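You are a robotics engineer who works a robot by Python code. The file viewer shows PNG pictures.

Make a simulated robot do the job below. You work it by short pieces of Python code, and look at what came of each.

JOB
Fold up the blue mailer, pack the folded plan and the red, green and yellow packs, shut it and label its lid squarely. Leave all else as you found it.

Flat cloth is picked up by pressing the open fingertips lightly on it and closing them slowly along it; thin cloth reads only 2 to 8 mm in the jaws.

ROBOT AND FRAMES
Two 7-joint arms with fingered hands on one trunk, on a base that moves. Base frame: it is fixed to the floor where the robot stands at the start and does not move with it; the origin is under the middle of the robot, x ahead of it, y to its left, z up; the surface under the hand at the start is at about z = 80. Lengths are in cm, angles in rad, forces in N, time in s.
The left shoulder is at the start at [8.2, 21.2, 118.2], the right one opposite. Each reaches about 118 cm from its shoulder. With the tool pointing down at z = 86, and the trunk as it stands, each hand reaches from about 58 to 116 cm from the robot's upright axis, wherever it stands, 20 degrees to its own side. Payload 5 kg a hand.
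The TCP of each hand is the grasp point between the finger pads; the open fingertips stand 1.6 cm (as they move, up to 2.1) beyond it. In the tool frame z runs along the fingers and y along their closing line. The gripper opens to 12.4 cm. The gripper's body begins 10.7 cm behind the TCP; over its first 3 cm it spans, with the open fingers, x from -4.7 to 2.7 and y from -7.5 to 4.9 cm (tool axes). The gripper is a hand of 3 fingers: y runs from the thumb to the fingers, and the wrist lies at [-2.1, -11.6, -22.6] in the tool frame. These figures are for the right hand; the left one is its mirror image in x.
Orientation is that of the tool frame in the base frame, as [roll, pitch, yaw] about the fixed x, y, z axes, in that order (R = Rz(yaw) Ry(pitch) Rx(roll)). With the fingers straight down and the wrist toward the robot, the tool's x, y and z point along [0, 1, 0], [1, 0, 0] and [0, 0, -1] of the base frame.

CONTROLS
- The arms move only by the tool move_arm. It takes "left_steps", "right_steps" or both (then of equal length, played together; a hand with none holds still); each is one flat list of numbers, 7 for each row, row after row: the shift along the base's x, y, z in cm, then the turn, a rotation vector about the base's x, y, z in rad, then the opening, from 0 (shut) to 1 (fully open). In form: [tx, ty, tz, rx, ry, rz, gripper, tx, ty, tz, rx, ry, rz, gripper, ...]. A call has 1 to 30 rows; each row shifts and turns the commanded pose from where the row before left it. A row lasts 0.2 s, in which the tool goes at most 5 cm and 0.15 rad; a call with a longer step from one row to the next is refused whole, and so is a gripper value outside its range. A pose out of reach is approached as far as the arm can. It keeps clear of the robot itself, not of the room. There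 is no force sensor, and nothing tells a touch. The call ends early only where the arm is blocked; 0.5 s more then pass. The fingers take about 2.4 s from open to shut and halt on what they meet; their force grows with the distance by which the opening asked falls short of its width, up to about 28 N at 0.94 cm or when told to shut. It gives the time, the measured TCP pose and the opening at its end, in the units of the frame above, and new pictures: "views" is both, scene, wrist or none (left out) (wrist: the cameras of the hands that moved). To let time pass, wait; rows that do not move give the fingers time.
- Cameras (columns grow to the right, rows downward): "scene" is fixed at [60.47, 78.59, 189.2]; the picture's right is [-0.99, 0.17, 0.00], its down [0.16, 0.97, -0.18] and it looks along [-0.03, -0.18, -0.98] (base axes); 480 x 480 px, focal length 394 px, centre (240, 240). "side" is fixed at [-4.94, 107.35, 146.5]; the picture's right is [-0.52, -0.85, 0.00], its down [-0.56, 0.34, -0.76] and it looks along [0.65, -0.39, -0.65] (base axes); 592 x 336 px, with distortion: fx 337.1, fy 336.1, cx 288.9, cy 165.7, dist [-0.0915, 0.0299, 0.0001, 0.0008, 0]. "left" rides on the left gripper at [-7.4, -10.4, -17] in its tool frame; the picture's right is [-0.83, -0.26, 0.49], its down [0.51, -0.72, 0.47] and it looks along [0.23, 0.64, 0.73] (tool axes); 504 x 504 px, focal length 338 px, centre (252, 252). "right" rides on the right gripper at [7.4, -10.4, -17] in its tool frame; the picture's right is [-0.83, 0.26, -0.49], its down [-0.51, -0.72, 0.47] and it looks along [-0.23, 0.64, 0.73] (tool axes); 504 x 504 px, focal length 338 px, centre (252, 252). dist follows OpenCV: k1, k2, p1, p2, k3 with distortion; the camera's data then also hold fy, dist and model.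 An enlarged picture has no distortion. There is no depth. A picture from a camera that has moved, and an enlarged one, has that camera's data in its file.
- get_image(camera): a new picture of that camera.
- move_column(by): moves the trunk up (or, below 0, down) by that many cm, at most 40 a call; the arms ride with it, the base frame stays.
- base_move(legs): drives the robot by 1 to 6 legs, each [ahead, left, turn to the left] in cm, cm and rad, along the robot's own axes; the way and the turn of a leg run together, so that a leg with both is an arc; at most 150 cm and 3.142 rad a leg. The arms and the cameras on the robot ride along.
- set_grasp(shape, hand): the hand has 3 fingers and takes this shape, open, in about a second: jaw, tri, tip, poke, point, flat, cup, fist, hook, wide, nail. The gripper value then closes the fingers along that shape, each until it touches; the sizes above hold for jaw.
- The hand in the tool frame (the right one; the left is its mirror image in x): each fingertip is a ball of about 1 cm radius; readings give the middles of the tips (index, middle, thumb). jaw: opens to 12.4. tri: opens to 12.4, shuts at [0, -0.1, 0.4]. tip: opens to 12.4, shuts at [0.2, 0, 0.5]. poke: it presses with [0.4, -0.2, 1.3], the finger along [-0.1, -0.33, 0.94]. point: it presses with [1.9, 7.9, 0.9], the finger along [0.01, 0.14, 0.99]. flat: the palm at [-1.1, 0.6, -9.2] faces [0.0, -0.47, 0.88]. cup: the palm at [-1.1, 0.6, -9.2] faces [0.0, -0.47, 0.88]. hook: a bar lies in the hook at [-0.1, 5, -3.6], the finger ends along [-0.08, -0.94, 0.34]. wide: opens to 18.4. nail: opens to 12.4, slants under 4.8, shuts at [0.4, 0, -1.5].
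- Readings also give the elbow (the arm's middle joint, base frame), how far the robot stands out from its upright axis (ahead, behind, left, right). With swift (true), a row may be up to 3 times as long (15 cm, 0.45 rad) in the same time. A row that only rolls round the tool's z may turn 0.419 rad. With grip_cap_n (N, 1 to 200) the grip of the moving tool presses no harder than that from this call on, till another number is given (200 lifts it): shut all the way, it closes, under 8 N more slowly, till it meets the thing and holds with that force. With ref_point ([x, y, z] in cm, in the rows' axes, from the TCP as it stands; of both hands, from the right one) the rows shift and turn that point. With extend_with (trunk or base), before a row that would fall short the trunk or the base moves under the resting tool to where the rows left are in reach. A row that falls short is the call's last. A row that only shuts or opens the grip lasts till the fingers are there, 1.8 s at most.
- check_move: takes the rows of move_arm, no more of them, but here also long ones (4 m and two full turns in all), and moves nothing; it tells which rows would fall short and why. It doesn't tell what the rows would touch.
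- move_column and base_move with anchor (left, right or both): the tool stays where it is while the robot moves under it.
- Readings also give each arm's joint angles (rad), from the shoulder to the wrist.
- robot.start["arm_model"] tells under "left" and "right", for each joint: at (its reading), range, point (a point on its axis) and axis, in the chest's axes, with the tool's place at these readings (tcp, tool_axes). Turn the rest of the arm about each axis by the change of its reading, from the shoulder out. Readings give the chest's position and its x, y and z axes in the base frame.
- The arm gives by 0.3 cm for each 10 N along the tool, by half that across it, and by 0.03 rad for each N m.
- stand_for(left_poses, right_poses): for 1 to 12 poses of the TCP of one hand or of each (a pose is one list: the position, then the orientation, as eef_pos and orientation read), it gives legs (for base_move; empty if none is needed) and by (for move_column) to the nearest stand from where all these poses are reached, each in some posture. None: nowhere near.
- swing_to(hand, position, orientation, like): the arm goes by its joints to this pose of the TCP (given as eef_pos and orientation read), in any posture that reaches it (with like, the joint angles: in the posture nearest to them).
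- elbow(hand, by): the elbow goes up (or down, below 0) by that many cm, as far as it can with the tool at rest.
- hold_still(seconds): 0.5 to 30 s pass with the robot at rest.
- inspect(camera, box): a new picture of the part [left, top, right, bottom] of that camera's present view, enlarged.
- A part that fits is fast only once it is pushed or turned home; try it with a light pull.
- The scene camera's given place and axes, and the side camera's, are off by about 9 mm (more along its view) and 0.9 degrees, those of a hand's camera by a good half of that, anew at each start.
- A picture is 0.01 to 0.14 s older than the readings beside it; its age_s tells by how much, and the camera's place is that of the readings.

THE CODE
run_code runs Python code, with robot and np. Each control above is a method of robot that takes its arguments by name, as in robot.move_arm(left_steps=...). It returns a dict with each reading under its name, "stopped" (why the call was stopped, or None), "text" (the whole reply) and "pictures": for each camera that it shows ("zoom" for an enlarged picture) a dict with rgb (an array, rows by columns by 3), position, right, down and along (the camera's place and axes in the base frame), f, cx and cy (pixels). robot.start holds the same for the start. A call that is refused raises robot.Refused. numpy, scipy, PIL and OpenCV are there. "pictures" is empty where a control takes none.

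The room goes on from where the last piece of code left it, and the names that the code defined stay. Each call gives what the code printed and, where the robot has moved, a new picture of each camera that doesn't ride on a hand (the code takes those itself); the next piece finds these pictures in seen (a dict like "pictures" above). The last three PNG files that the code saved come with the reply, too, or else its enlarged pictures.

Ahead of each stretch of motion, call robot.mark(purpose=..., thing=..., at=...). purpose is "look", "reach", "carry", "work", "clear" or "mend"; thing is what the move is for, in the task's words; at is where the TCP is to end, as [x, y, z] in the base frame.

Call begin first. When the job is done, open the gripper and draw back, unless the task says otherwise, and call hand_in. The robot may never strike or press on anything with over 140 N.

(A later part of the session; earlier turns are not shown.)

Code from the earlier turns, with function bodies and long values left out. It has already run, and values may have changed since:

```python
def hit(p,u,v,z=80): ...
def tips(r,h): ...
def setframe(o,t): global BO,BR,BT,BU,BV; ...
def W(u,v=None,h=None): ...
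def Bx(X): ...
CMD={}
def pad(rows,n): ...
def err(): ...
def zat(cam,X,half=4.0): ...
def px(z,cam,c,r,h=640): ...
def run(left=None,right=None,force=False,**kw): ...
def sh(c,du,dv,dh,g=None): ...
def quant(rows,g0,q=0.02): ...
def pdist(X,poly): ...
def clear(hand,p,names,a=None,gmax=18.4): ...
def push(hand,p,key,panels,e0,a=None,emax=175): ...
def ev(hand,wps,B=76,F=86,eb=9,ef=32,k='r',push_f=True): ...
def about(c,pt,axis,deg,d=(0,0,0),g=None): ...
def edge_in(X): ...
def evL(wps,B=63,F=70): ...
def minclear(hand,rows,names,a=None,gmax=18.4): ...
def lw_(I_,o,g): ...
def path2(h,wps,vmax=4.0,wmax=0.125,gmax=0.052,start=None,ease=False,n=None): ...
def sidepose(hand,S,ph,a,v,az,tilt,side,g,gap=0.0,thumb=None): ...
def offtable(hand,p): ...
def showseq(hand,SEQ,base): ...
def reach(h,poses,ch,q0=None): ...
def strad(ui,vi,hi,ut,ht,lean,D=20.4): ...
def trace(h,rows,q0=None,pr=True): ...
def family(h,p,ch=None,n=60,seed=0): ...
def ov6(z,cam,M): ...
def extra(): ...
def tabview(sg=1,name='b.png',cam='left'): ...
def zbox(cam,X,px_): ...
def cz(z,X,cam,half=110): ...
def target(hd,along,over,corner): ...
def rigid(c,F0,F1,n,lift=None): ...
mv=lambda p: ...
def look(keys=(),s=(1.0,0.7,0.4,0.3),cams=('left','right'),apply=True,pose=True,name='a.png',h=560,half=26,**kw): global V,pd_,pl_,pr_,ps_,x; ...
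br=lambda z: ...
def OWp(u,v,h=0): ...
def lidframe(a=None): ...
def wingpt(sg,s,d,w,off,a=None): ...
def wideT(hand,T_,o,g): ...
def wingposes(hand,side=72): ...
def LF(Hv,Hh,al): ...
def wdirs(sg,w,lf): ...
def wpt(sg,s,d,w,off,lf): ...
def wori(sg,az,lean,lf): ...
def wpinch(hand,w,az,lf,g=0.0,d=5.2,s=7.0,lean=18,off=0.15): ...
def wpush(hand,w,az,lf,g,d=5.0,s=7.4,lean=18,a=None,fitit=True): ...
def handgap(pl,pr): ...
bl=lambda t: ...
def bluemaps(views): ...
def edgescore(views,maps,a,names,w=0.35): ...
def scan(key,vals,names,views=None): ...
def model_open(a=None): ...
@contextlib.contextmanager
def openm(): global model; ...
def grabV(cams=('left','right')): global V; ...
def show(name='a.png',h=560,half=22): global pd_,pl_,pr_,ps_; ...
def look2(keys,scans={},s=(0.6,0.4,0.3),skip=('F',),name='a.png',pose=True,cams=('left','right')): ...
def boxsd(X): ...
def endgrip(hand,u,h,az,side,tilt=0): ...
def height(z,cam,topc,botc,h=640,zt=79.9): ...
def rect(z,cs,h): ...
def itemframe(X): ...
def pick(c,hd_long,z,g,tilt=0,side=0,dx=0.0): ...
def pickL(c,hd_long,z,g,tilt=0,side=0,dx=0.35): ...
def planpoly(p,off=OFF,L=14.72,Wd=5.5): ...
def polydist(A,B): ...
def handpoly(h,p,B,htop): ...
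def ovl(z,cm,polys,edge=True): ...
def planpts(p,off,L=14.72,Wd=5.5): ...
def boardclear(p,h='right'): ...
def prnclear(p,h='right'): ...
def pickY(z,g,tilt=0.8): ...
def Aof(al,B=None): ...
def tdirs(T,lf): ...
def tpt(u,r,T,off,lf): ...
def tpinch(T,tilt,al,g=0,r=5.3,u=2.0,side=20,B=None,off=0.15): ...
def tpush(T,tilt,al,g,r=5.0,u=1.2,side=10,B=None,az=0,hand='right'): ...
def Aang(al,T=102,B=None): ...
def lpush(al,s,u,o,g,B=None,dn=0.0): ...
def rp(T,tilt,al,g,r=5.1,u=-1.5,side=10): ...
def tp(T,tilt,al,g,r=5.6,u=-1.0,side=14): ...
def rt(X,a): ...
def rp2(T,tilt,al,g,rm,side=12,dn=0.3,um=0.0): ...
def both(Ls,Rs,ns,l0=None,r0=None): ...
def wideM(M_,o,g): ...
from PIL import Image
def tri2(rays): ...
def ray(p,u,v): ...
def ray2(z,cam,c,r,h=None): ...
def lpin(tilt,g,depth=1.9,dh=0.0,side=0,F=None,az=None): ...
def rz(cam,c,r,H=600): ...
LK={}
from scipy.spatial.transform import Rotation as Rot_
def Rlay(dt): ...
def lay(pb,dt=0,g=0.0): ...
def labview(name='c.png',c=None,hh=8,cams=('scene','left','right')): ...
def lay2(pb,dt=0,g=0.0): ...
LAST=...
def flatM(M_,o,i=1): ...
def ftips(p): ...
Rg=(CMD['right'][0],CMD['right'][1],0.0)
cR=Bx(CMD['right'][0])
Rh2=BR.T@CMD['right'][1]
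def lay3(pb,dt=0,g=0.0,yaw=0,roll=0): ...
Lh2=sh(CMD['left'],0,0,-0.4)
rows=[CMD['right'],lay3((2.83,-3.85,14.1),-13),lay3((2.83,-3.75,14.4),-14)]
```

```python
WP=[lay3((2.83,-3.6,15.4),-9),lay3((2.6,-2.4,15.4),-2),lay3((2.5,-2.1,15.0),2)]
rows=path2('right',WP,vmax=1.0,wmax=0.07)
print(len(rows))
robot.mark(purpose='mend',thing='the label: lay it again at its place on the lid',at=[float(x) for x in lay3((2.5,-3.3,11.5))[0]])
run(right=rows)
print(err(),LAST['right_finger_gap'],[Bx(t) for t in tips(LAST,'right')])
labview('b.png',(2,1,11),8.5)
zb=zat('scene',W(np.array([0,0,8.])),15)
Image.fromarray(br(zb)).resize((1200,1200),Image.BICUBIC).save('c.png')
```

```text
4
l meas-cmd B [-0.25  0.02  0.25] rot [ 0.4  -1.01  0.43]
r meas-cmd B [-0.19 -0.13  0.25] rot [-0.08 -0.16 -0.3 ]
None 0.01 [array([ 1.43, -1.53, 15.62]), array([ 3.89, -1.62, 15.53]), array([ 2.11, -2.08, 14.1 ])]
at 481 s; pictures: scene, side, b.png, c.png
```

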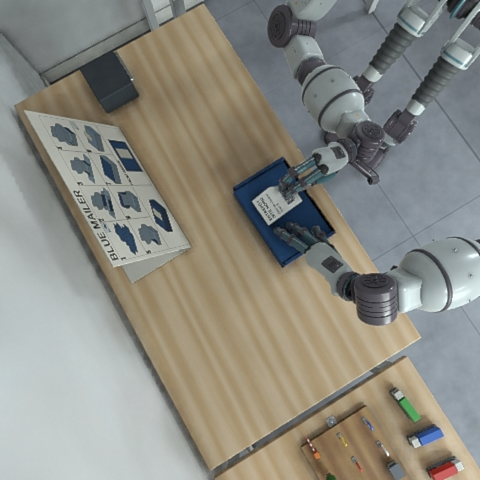

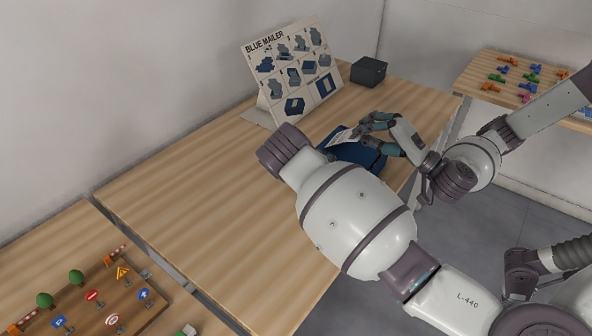

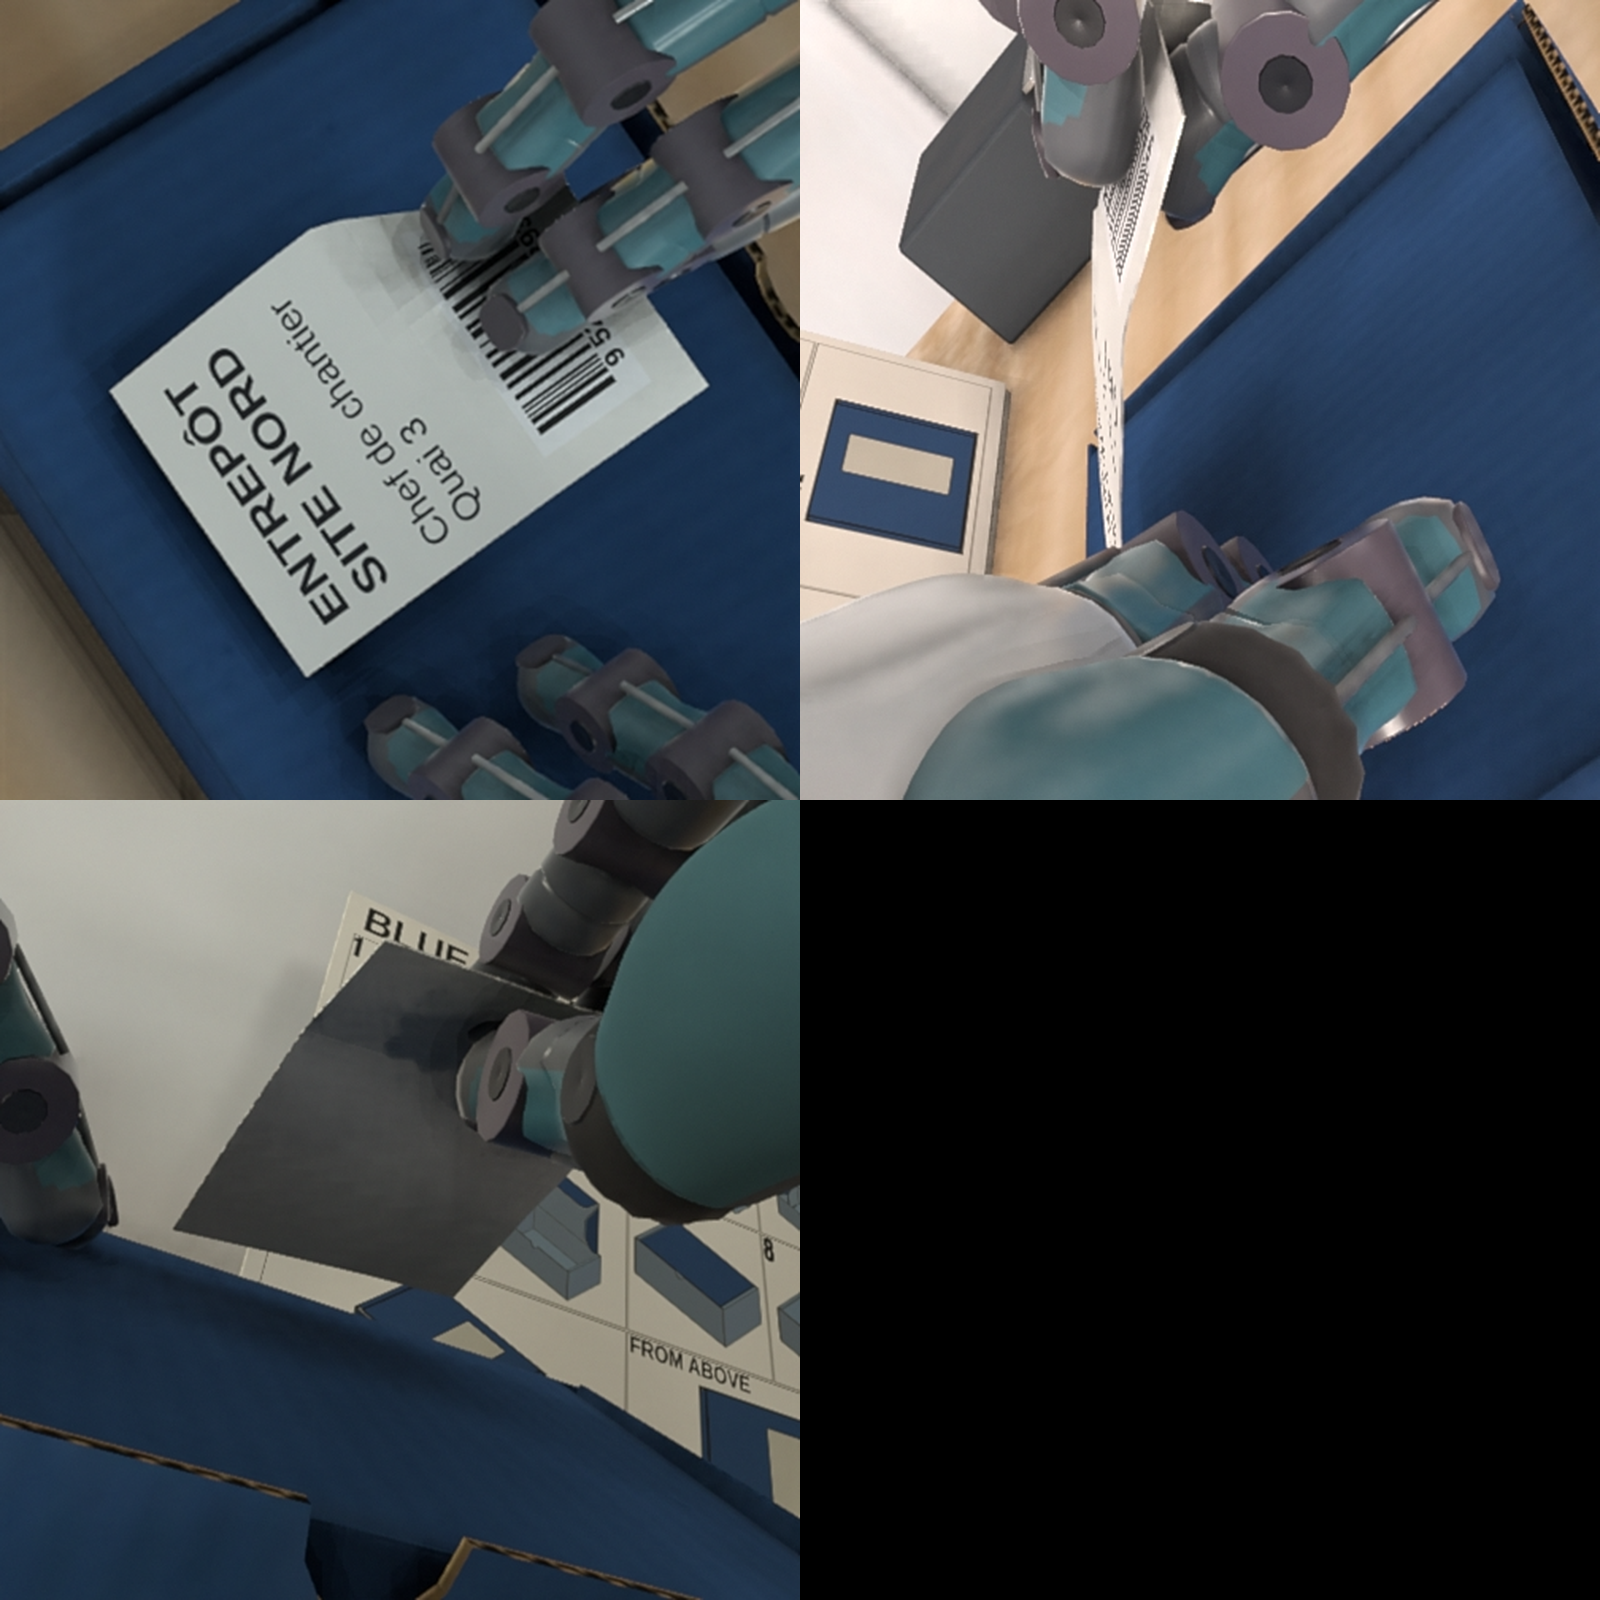

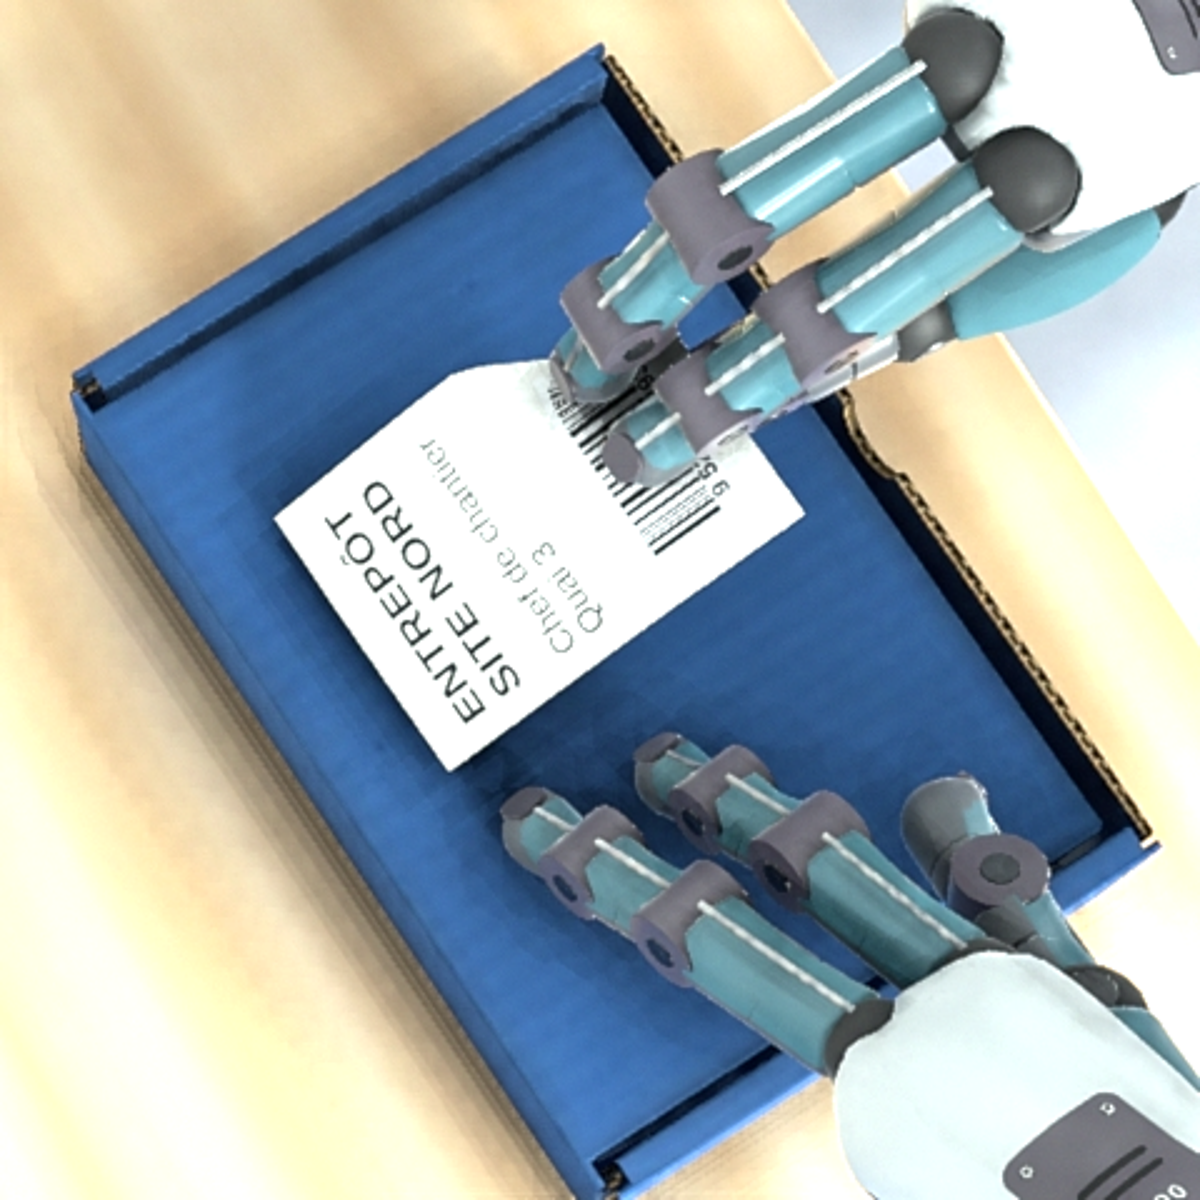

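```python
obs={'BL':[('scene',305,678),('right',173,429)],'BR':[('scene',108,390),('right',455,499)],'FL':[('scene',710,384),('left',387,115),('right',386,141)]}
c1=Bx(CMD['right'][0]); print(c1)
for k,o in obs.items():
    X,e=tri2([rz(*a,800) for a in o]); LK[k]=Bx(X); print(k,Bx(X),e,Bx(X)-c1)
d=LK['BR']-LK['BL']; print(np.linalg.norm(d),'yaw',np.degrees(np.arctan2(d[1],d[0])),'roll',np.degrees(np.arcsin(d[2]/np.linalg.norm(d))))
e_=LK['BL']-LK['FL']; print(np.linalg.norm(e_),'side yaw',np.degrees(np.arctan2(-e_[0],e_[1])), 'perp',np.degrees(np.arcsin(e_@d/np.linalg.norm(e_)/np.linalg.norm(d))))
for nm,c_,r_,h_ in [('side BR',72,376,8.05),('side FR',601,42,8.05),('side FL',1160,846,8.05),('back wall R',71,396,8.0),('back wall L',600,1186,8.0),('lid FR',601,101,7.7),('lid FL',1102,829,7.7),('lid BR',93,410,8.0),('lid BL',593,1161,8.0),('F R',607,54,7.9),('F L',1153,838,7.9)]: print(nm,Bx(hit(*px(zb,'scene',c_,r_,1200),79.9+h_)))
```

```text
[ 2.5 -2.1 15. ]
BL [-1.45  5.78  8.99] [0.05, 0.05] [-3.95  7.88 -6.01]
BR [6.15 5.88 9.54] [0.07, 0.07] [ 3.65  7.98 -5.46]
FL [-1.82 -3.48 15.49] [0.1, 0.08, 0.11] [-4.32 -1.38  0.49]
7.620678819314909 yaw 0.7375625409583715 roll 4.112652217190831
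11.316043555775499 side yaw -2.301141362183793 perp 0.12283191679362788
side BR [12.43  7.83  8.05]
side FR [12.31 -8.29  8.05]
side FL [-12.57  -7.99   8.05]
back wall R [12.02  8.13  8.  ]
back wall L [-11.9   8.3   8. ]
lid FR [11.09 -7.49  7.7 ]
lid FL [-11.42  -7.14   7.7 ]
lid BR [11.4   7.86  8.  ]
lid BL [-11.3   8.1   8. ]
F R [11.99 -8.27  7.9 ]
F L [-12.31  -8.     7.9 ]
at 481 s; pictures: none, as the robot has not moved
```

```python
Rh1=BR.T@CMD['right'][1]
Rcor=Rot_.from_rotvec([0,0,np.radians(-1.4)]).as_matrix()@Rot_.from_rotvec([0,np.radians(4.1),0]).as_matrix()
farm=(LK['BR']+LK['BL'])/2; far2=Rcor@(farm-c1); print(far2,np.linalg.norm(far2[1:]), Rcor@d, Rcor@e_)
TF=np.array([2.0,5.8,8.05])
A2=TF-far2; print(A2); Lch=np.linalg.norm(far2[1:])
def arc(hh,extra=0): 
    v=5.8-np.sqrt(Lch**2-(hh-8.05)**2)+extra
    return (A2[0]+(v-A2[1])*np.tan(np.radians(0.65)),v,hh)
rows=path2('right',[lay2(A2+[0,0,0.5])],n=3)+[lay2(A2),lay2(arc(13.2),-0.5),lay2(arc(12.6),-1),lay2(arc(12.0,0.05),-1.5),lay2(arc(11.4,0.15),-2)]
for p in rows: print(Bx(p[0]))
print(clear('right',rows[-1],['L','F']))
run(right=rows)
print(err(),LAST['right_finger_gap'],[Bx(t) for t in tips(LAST,'right')])
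labview('b.png',(2,1,9.5),8)
```

```text
[-0.37  7.94 -5.71] 9.77895478112283 [ 7.62 -0.09  0.  ] [ 0.13  9.26 -6.5 ]
[ 2.37 -2.14 13.76]
[ 2.46 -2.11 14.75]
[ 2.41 -2.13 14.51]
[ 2.37 -2.14 14.26]
[ 2.37 -2.14 13.76]
[ 2.36 -2.51 13.2 ]
[ 2.36 -2.86 12.6 ]
[ 2.36 -3.1  12.  ]
[ 2.35 -3.24 11.4 ]
{'L': (1.59, 'tdist', [2.2, -3.1, 7.5]), 'F': (1.93, 'tprox', [1.9, -8.5, 7.8])}
l meas-cmd B [-0.19  0.03  0.21] rot [ 0.27 -0.97  0.21]
r meas-cmd B [-0.22 -0.08  0.17] rot [-0.36 -0.11  0.23]
None 0.01 [array([ 1.45, -2.55, 11.89]), array([ 3.74, -2.72, 11.71]), array([ 1.99, -3.26, 10.51])]
at 483 s; pictures: scene, side, b.png
```

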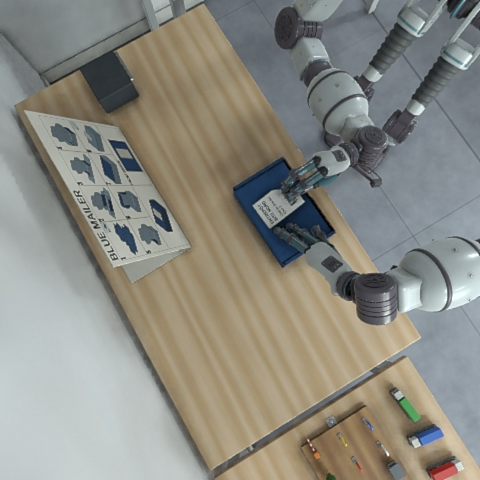

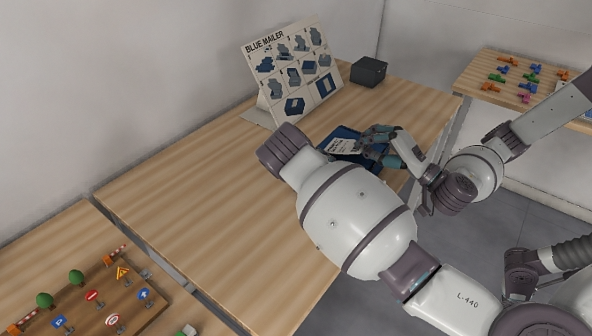

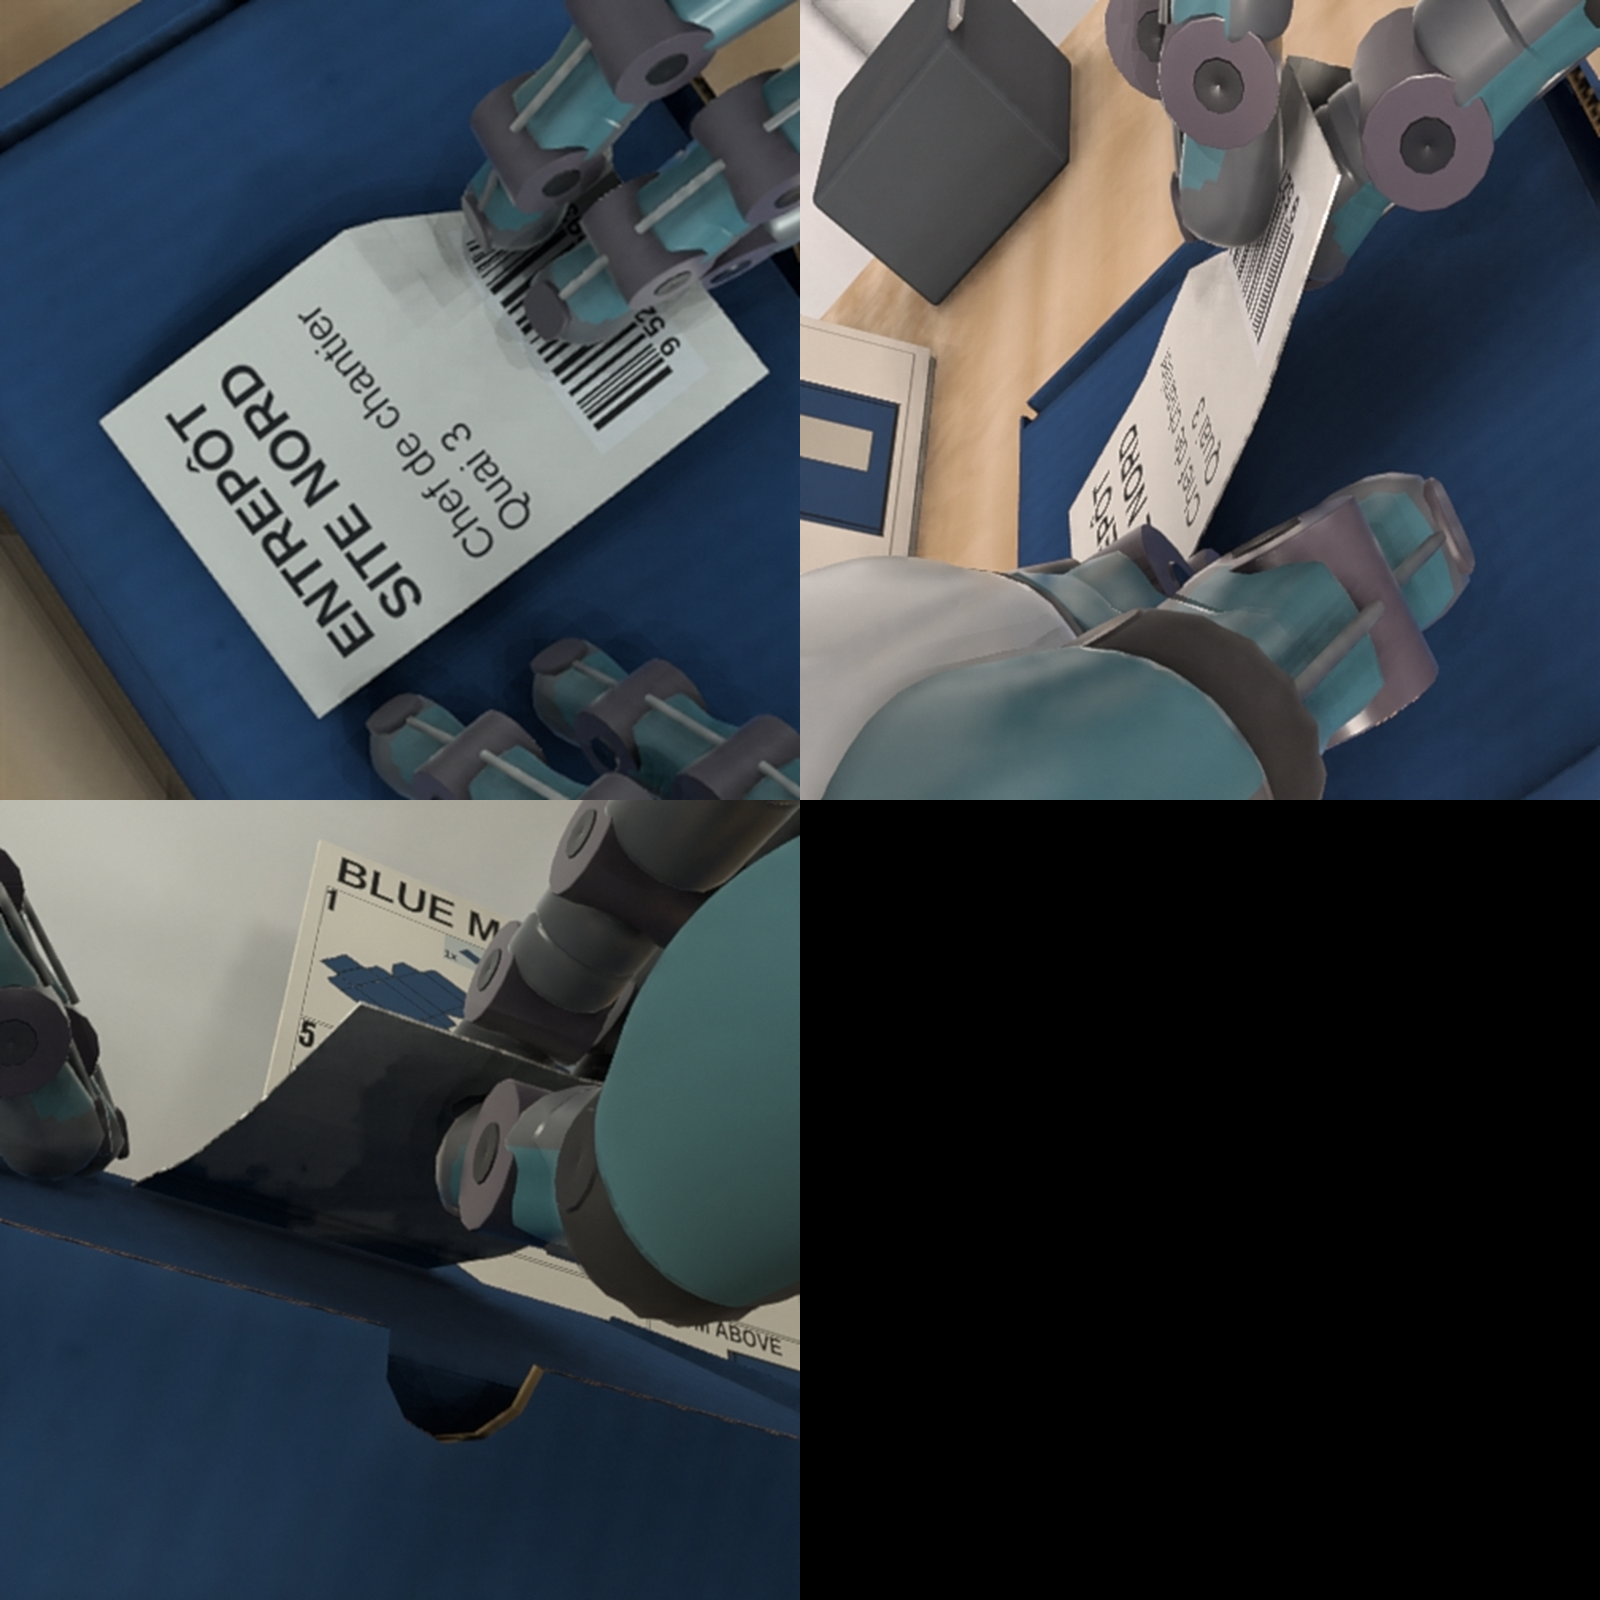

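```python
obs={'BL':[('scene',318,719),('right',133,385)],'BR':[('scene',98,421),('left',269,510)],'FL':[('scene',770,371),('left',540,177),('right',360,202)]}
c1=Bx(CMD['right'][0]); print(c1)
for k,o in obs.items():
    X,e=tri2([rz(*a,800) for a in o]); LK[k]=Bx(X); print(k,Bx(X),e,Bx(X)-c1)
d=LK['BR']-LK['BL']; print(np.linalg.norm(d),'yaw',np.degrees(np.arctan2(d[1],d[0])),'roll',np.degrees(np.arcsin(d[2]/np.linalg.norm(d))))
e_=LK['BL']-LK['FL']; print(np.linalg.norm(e_),'side yaw',np.degrees(np.arctan2(-e_[0],e_[1])))
a_=Bx(hit(*px(ZV_scene,'scene',318,719,800),88.0)); b_=Bx(hit(*px(ZV_scene,'scene',98,421,800),88.0)); print(a_,b_,np.degrees(np.arctan2(*(b_-a_)[[1,0]])))
```

```text
[ 2.35 -3.24 11.4 ]
BL [-2.23  5.92  8.16] [0.03, 0.03] [-4.58  9.16 -3.24]
BR [5.34 6.26 8.4 ] [0.05, 0.05] [ 2.99  9.5  -3.  ]
FL [-1.9  -4.64 12.19] [0.11, 0.09, 0.09] [-4.25 -1.4   0.79]
7.584435958078819 yaw 2.6029715170997507 roll 1.791656139733013
11.302131951945467 side yaw 1.7963380438552707
[-2.2  5.9  8.1] [5.43 6.17 8.1 ] 2.026944732076771
at 483 s; pictures: none, as the robot has not moved
```

```python
Rh2=BR.T@CMD['right'][1]; c1=Bx(CMD['right'][0])
Rsq=lay3(c1+[0.0,-0.05,0.0],0,yaw=-2.6)
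oP=(-84,0,-6)
Lp=flatM((2.1,4.5,8.6),oP); print(ftips(Lp))
Lhov=flatM((-2.6,4.6,11.5),(-84,0,0))
rl=path2('left',[sh(CMD['left'],0,0,1.2),Lhov],vmax=1.2)
rr=pad(path2('right',[Rsq],n=3),len(rl))
print(len(rl),len(rr))
run(left=rl,right=rr)
print(err())
labview('b.png',(2,1,9.5),8)
```

```text
[[ 1.18  1.39  9.52]
 [ 2.1   4.5   8.6 ]
 [-3.39 -2.38 12.7 ]]
4 4
l meas-cmd B [-0.25  0.09  0.08] rot [-0.1   0.37  0.54]
r meas-cmd B [-0.26 -0.07  0.13] rot [-0.32 -0.16  0.18]
None
at 484 s; pictures: scene, side, b.png
```

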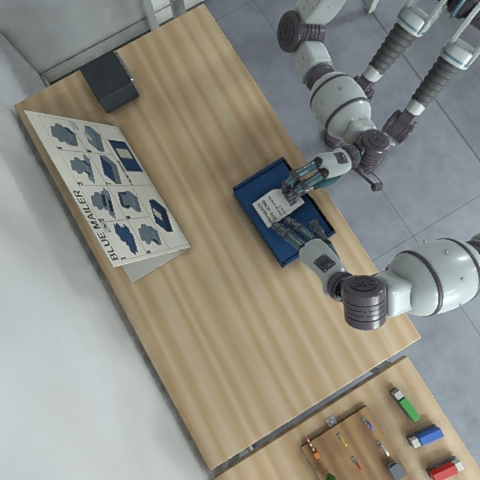

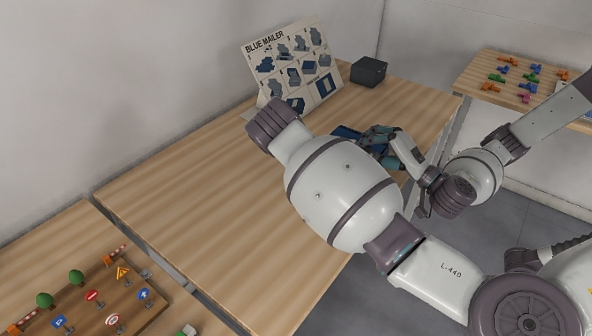

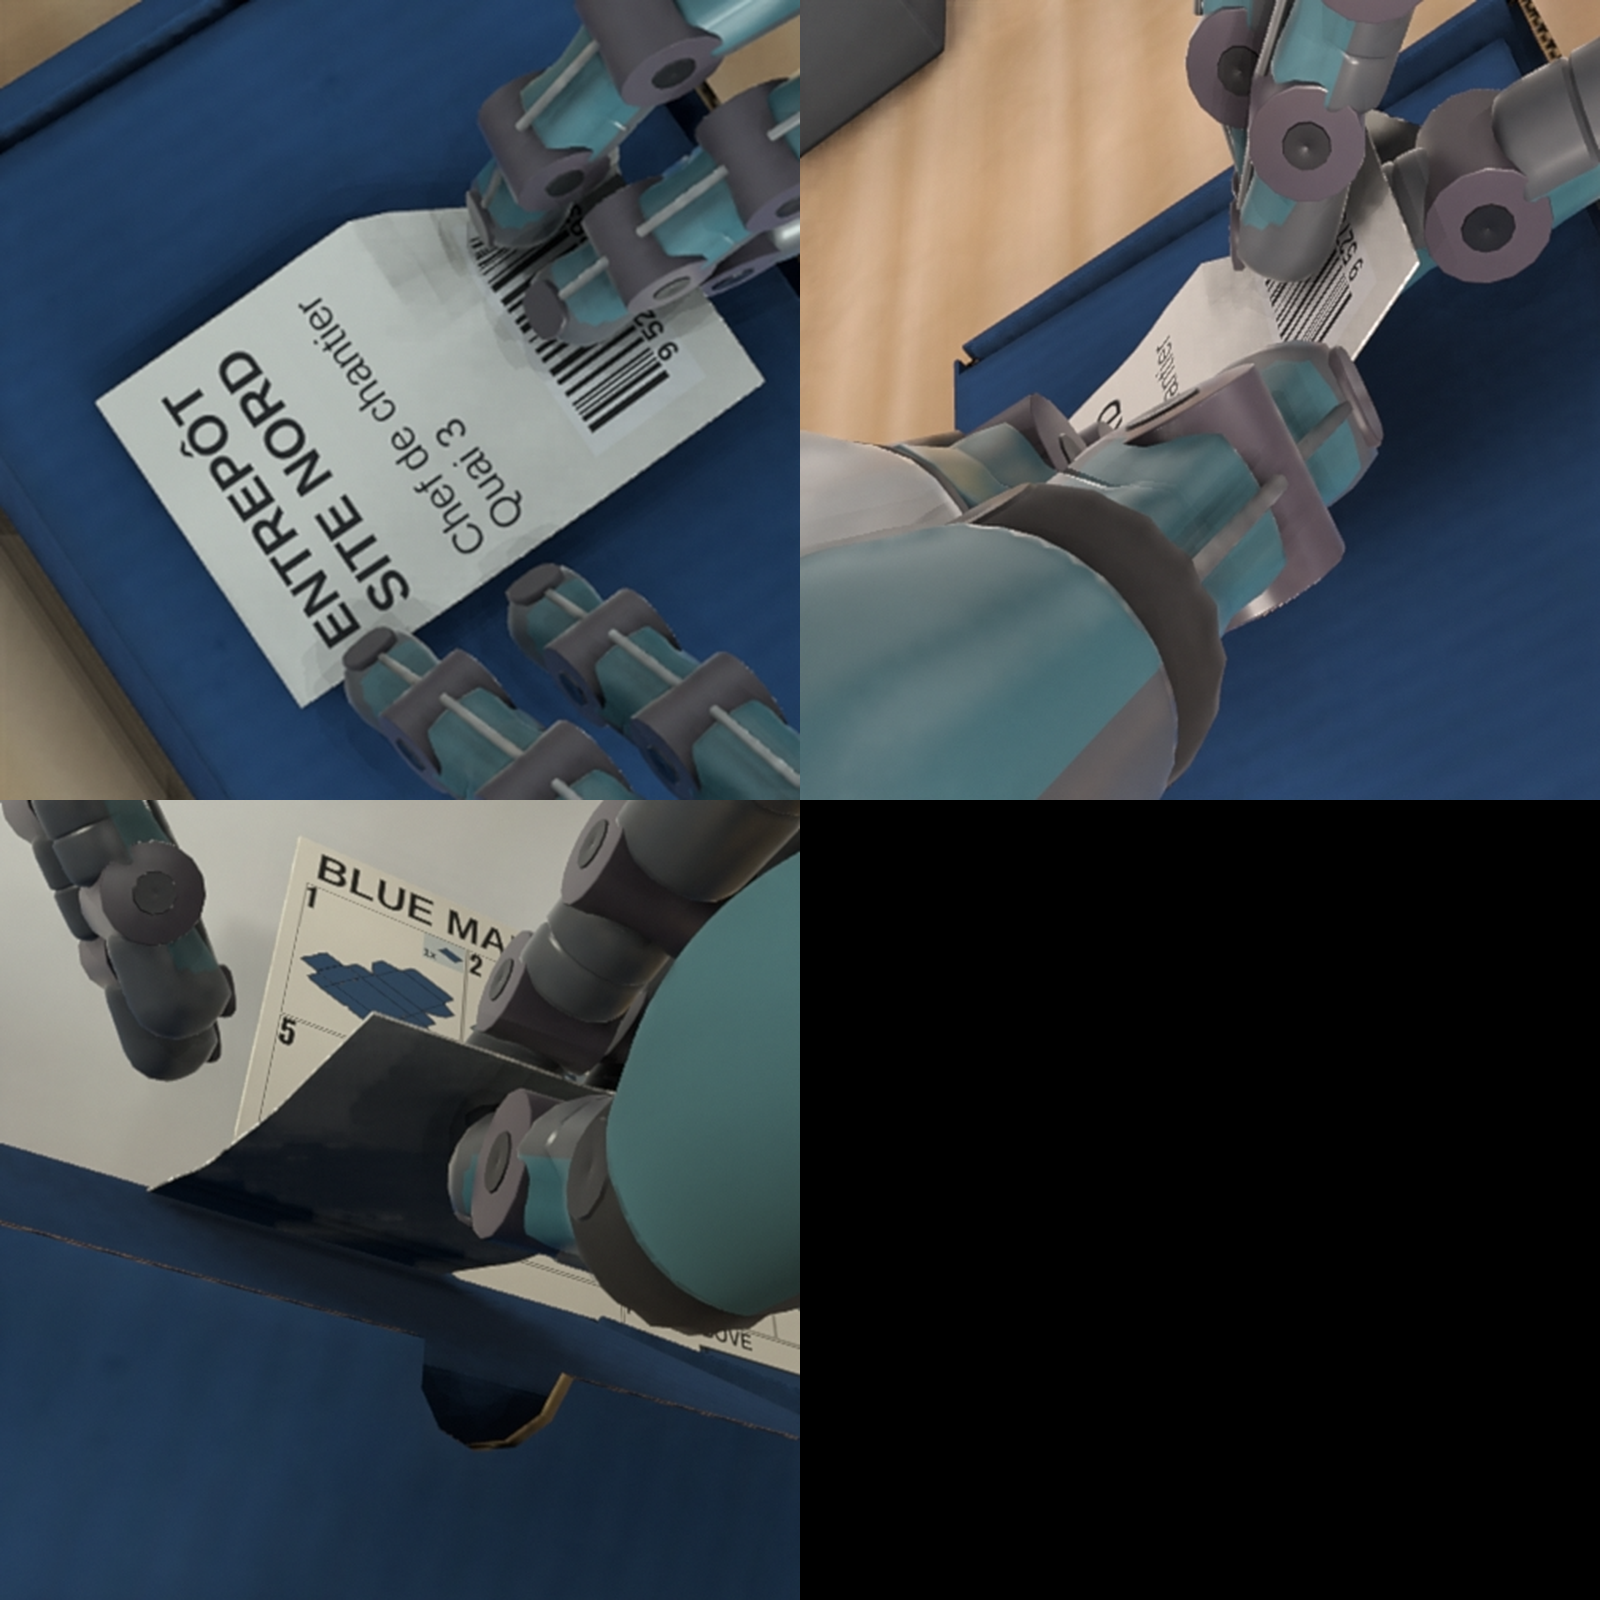

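```python
a_=Bx(hit(*px(ZV_scene,'scene',301,708,800),88.0)); b_=Bx(hit(*px(ZV_scene,'scene',95,402,800),88.0)); yw=np.degrees(np.arctan2(*(b_-a_)[[1,0]])); print(a_,b_,yw)
X,e=tri2([rz('scene',765,380,800),rz('right',374,212,800)]); fl=Bx(X); print(fl,np.degrees(np.arctan2(-(a_-fl)[0],(a_-fl)[1])))
if abs(yw+0.65)<1.0:
    Lp=flatM((2.3,4.55,8.55),oP)
    rl=path2('left',[sh(Lp,-1.5,0,3.0),sh(Lp,0,0,1.7)],vmax=1.8)+[sh(Lp,0,0,1.0),sh(Lp,0,0,0.5),Lp]
    robot.mark(purpose='work',thing="press the label's far end onto the lid",at=[float(x) for x in Lp[0]])
    run(left=rl)
    print(err(),[Bx(t) for t in tips(LAST,'left')])
    labview('b.png',(2,1,9.5),8)
```

```text
[-1.82  6.06  8.1 ] [5.8 6.  8.1] -0.452916034920644
[-1.92 -4.62 11.96] -0.5383663586953134
l meas-cmd B [-0.21  0.15  0.17] rot [ 0.27 -0.52  0.54]
r meas-cmd B [-0.23 -0.02  0.12] rot [-0.32 -0.16  0.18]
None [array([1.18, 1.64, 9.73]), array([2.13, 4.77, 8.98]), array([-3.43, -2.14, 12.87])]
at 486 s; pictures: scene, side, b.png
```

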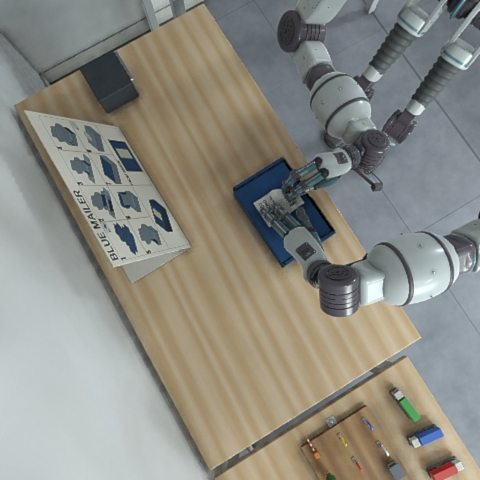

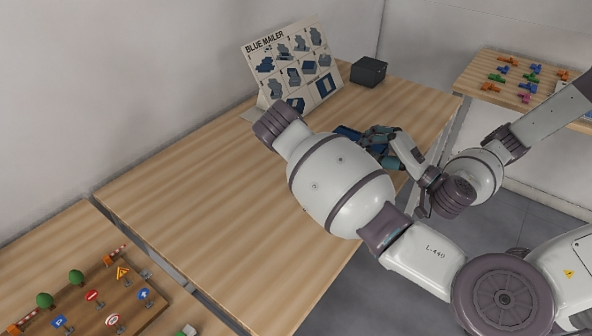

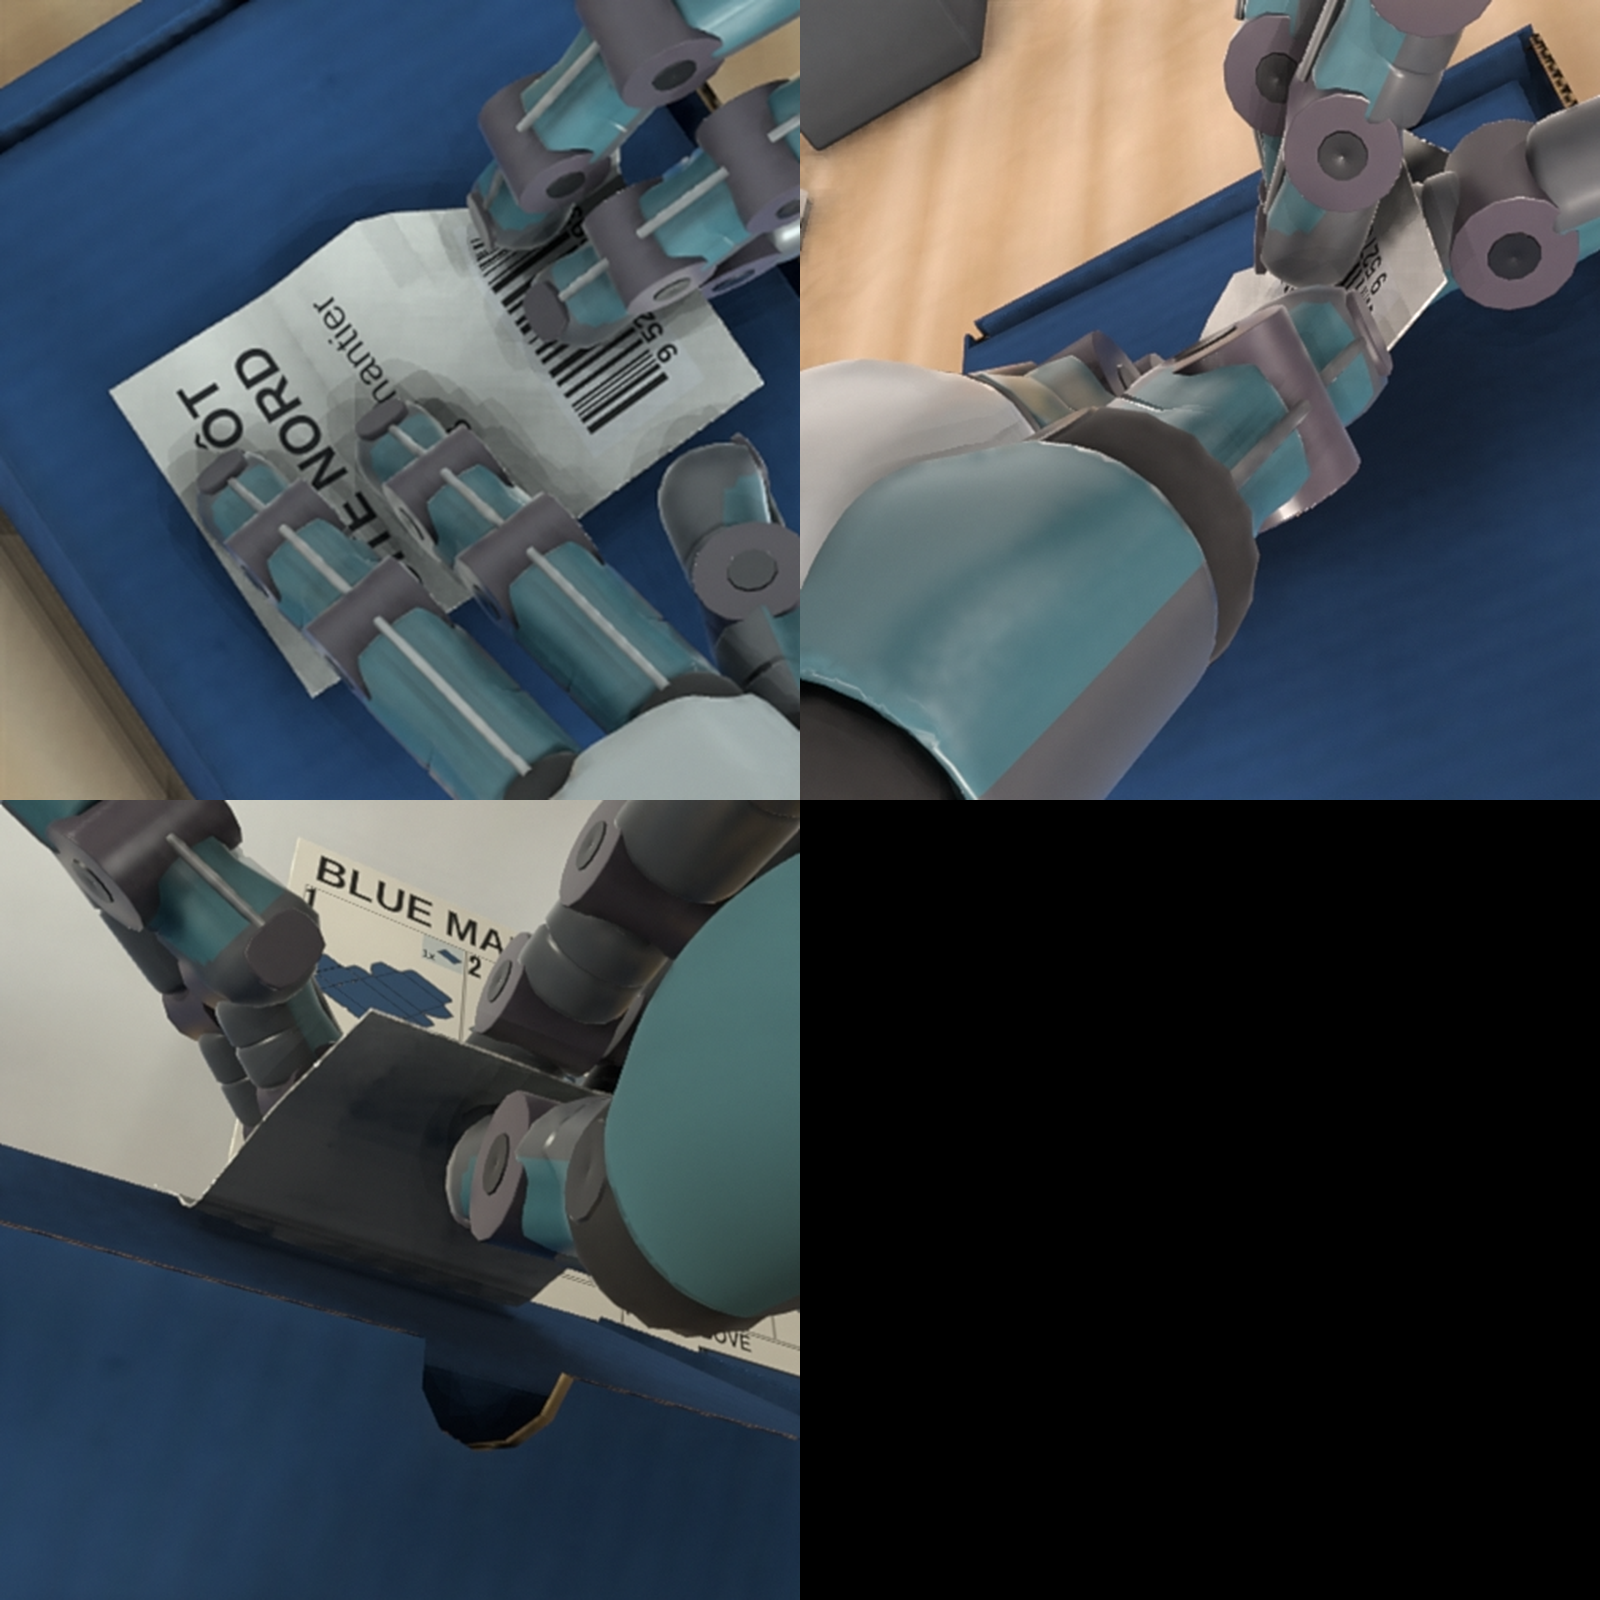

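```python
def farcorners():
    z=zat('scene',W(np.array([2,1,9.5])),8); return z
print(Bx(hit(*px(ZV_scene,'scene',312,699,800),88.0)),Bx(hit(*px(ZV_scene,'scene',108,391,800),88.0)))
Ro=(CMD['right'][0],CMD['right'][1],0.125)
print(clear('right',Ro,['L','F']))
run(left=[sh(CMD['left'],0,0,-0.25)])
robot.mark(purpose='clear',thing="the label's near end",at=[float(x) for x in sh(Ro,0,-6,0.6)[0]])
run(right=[Ro],grip_cap_n=200)
print(err(),LAST['right_finger_gap'],[Bx(t) for t in tips(LAST,'right')],[Bx(t) for t in tips(LAST,'left')])
labview('b.png',(2,1,9.5),8)
```

```text
[-1.79  5.77  8.1 ] [5.84 5.65 8.1 ]
{'L': (0.54, 'tdist', [2.0, -3.6, 7.5]), 'F': (1.25, 'tprox', [1.6, -8.5, 7.8])}
l meas-cmd B [-0.05  0.07  0.27] rot [ 0.51 -1.13  0.37]
r meas-cmd B [-0.06  0.14  0.38] rot [-0.43 -0.14  0.31]
None 2.82 [array([ 1.89, -1.96, 13.68]), array([ 4.18, -2.21, 13.32]), array([ 1.97, -3.82,  9.23])] [array([1.31, 1.51, 9.71]), array([2.11, 4.7 , 8.78]), array([-3.34, -2.26, 12.78])]
at 489 s; pictures: scene, side, b.png
```

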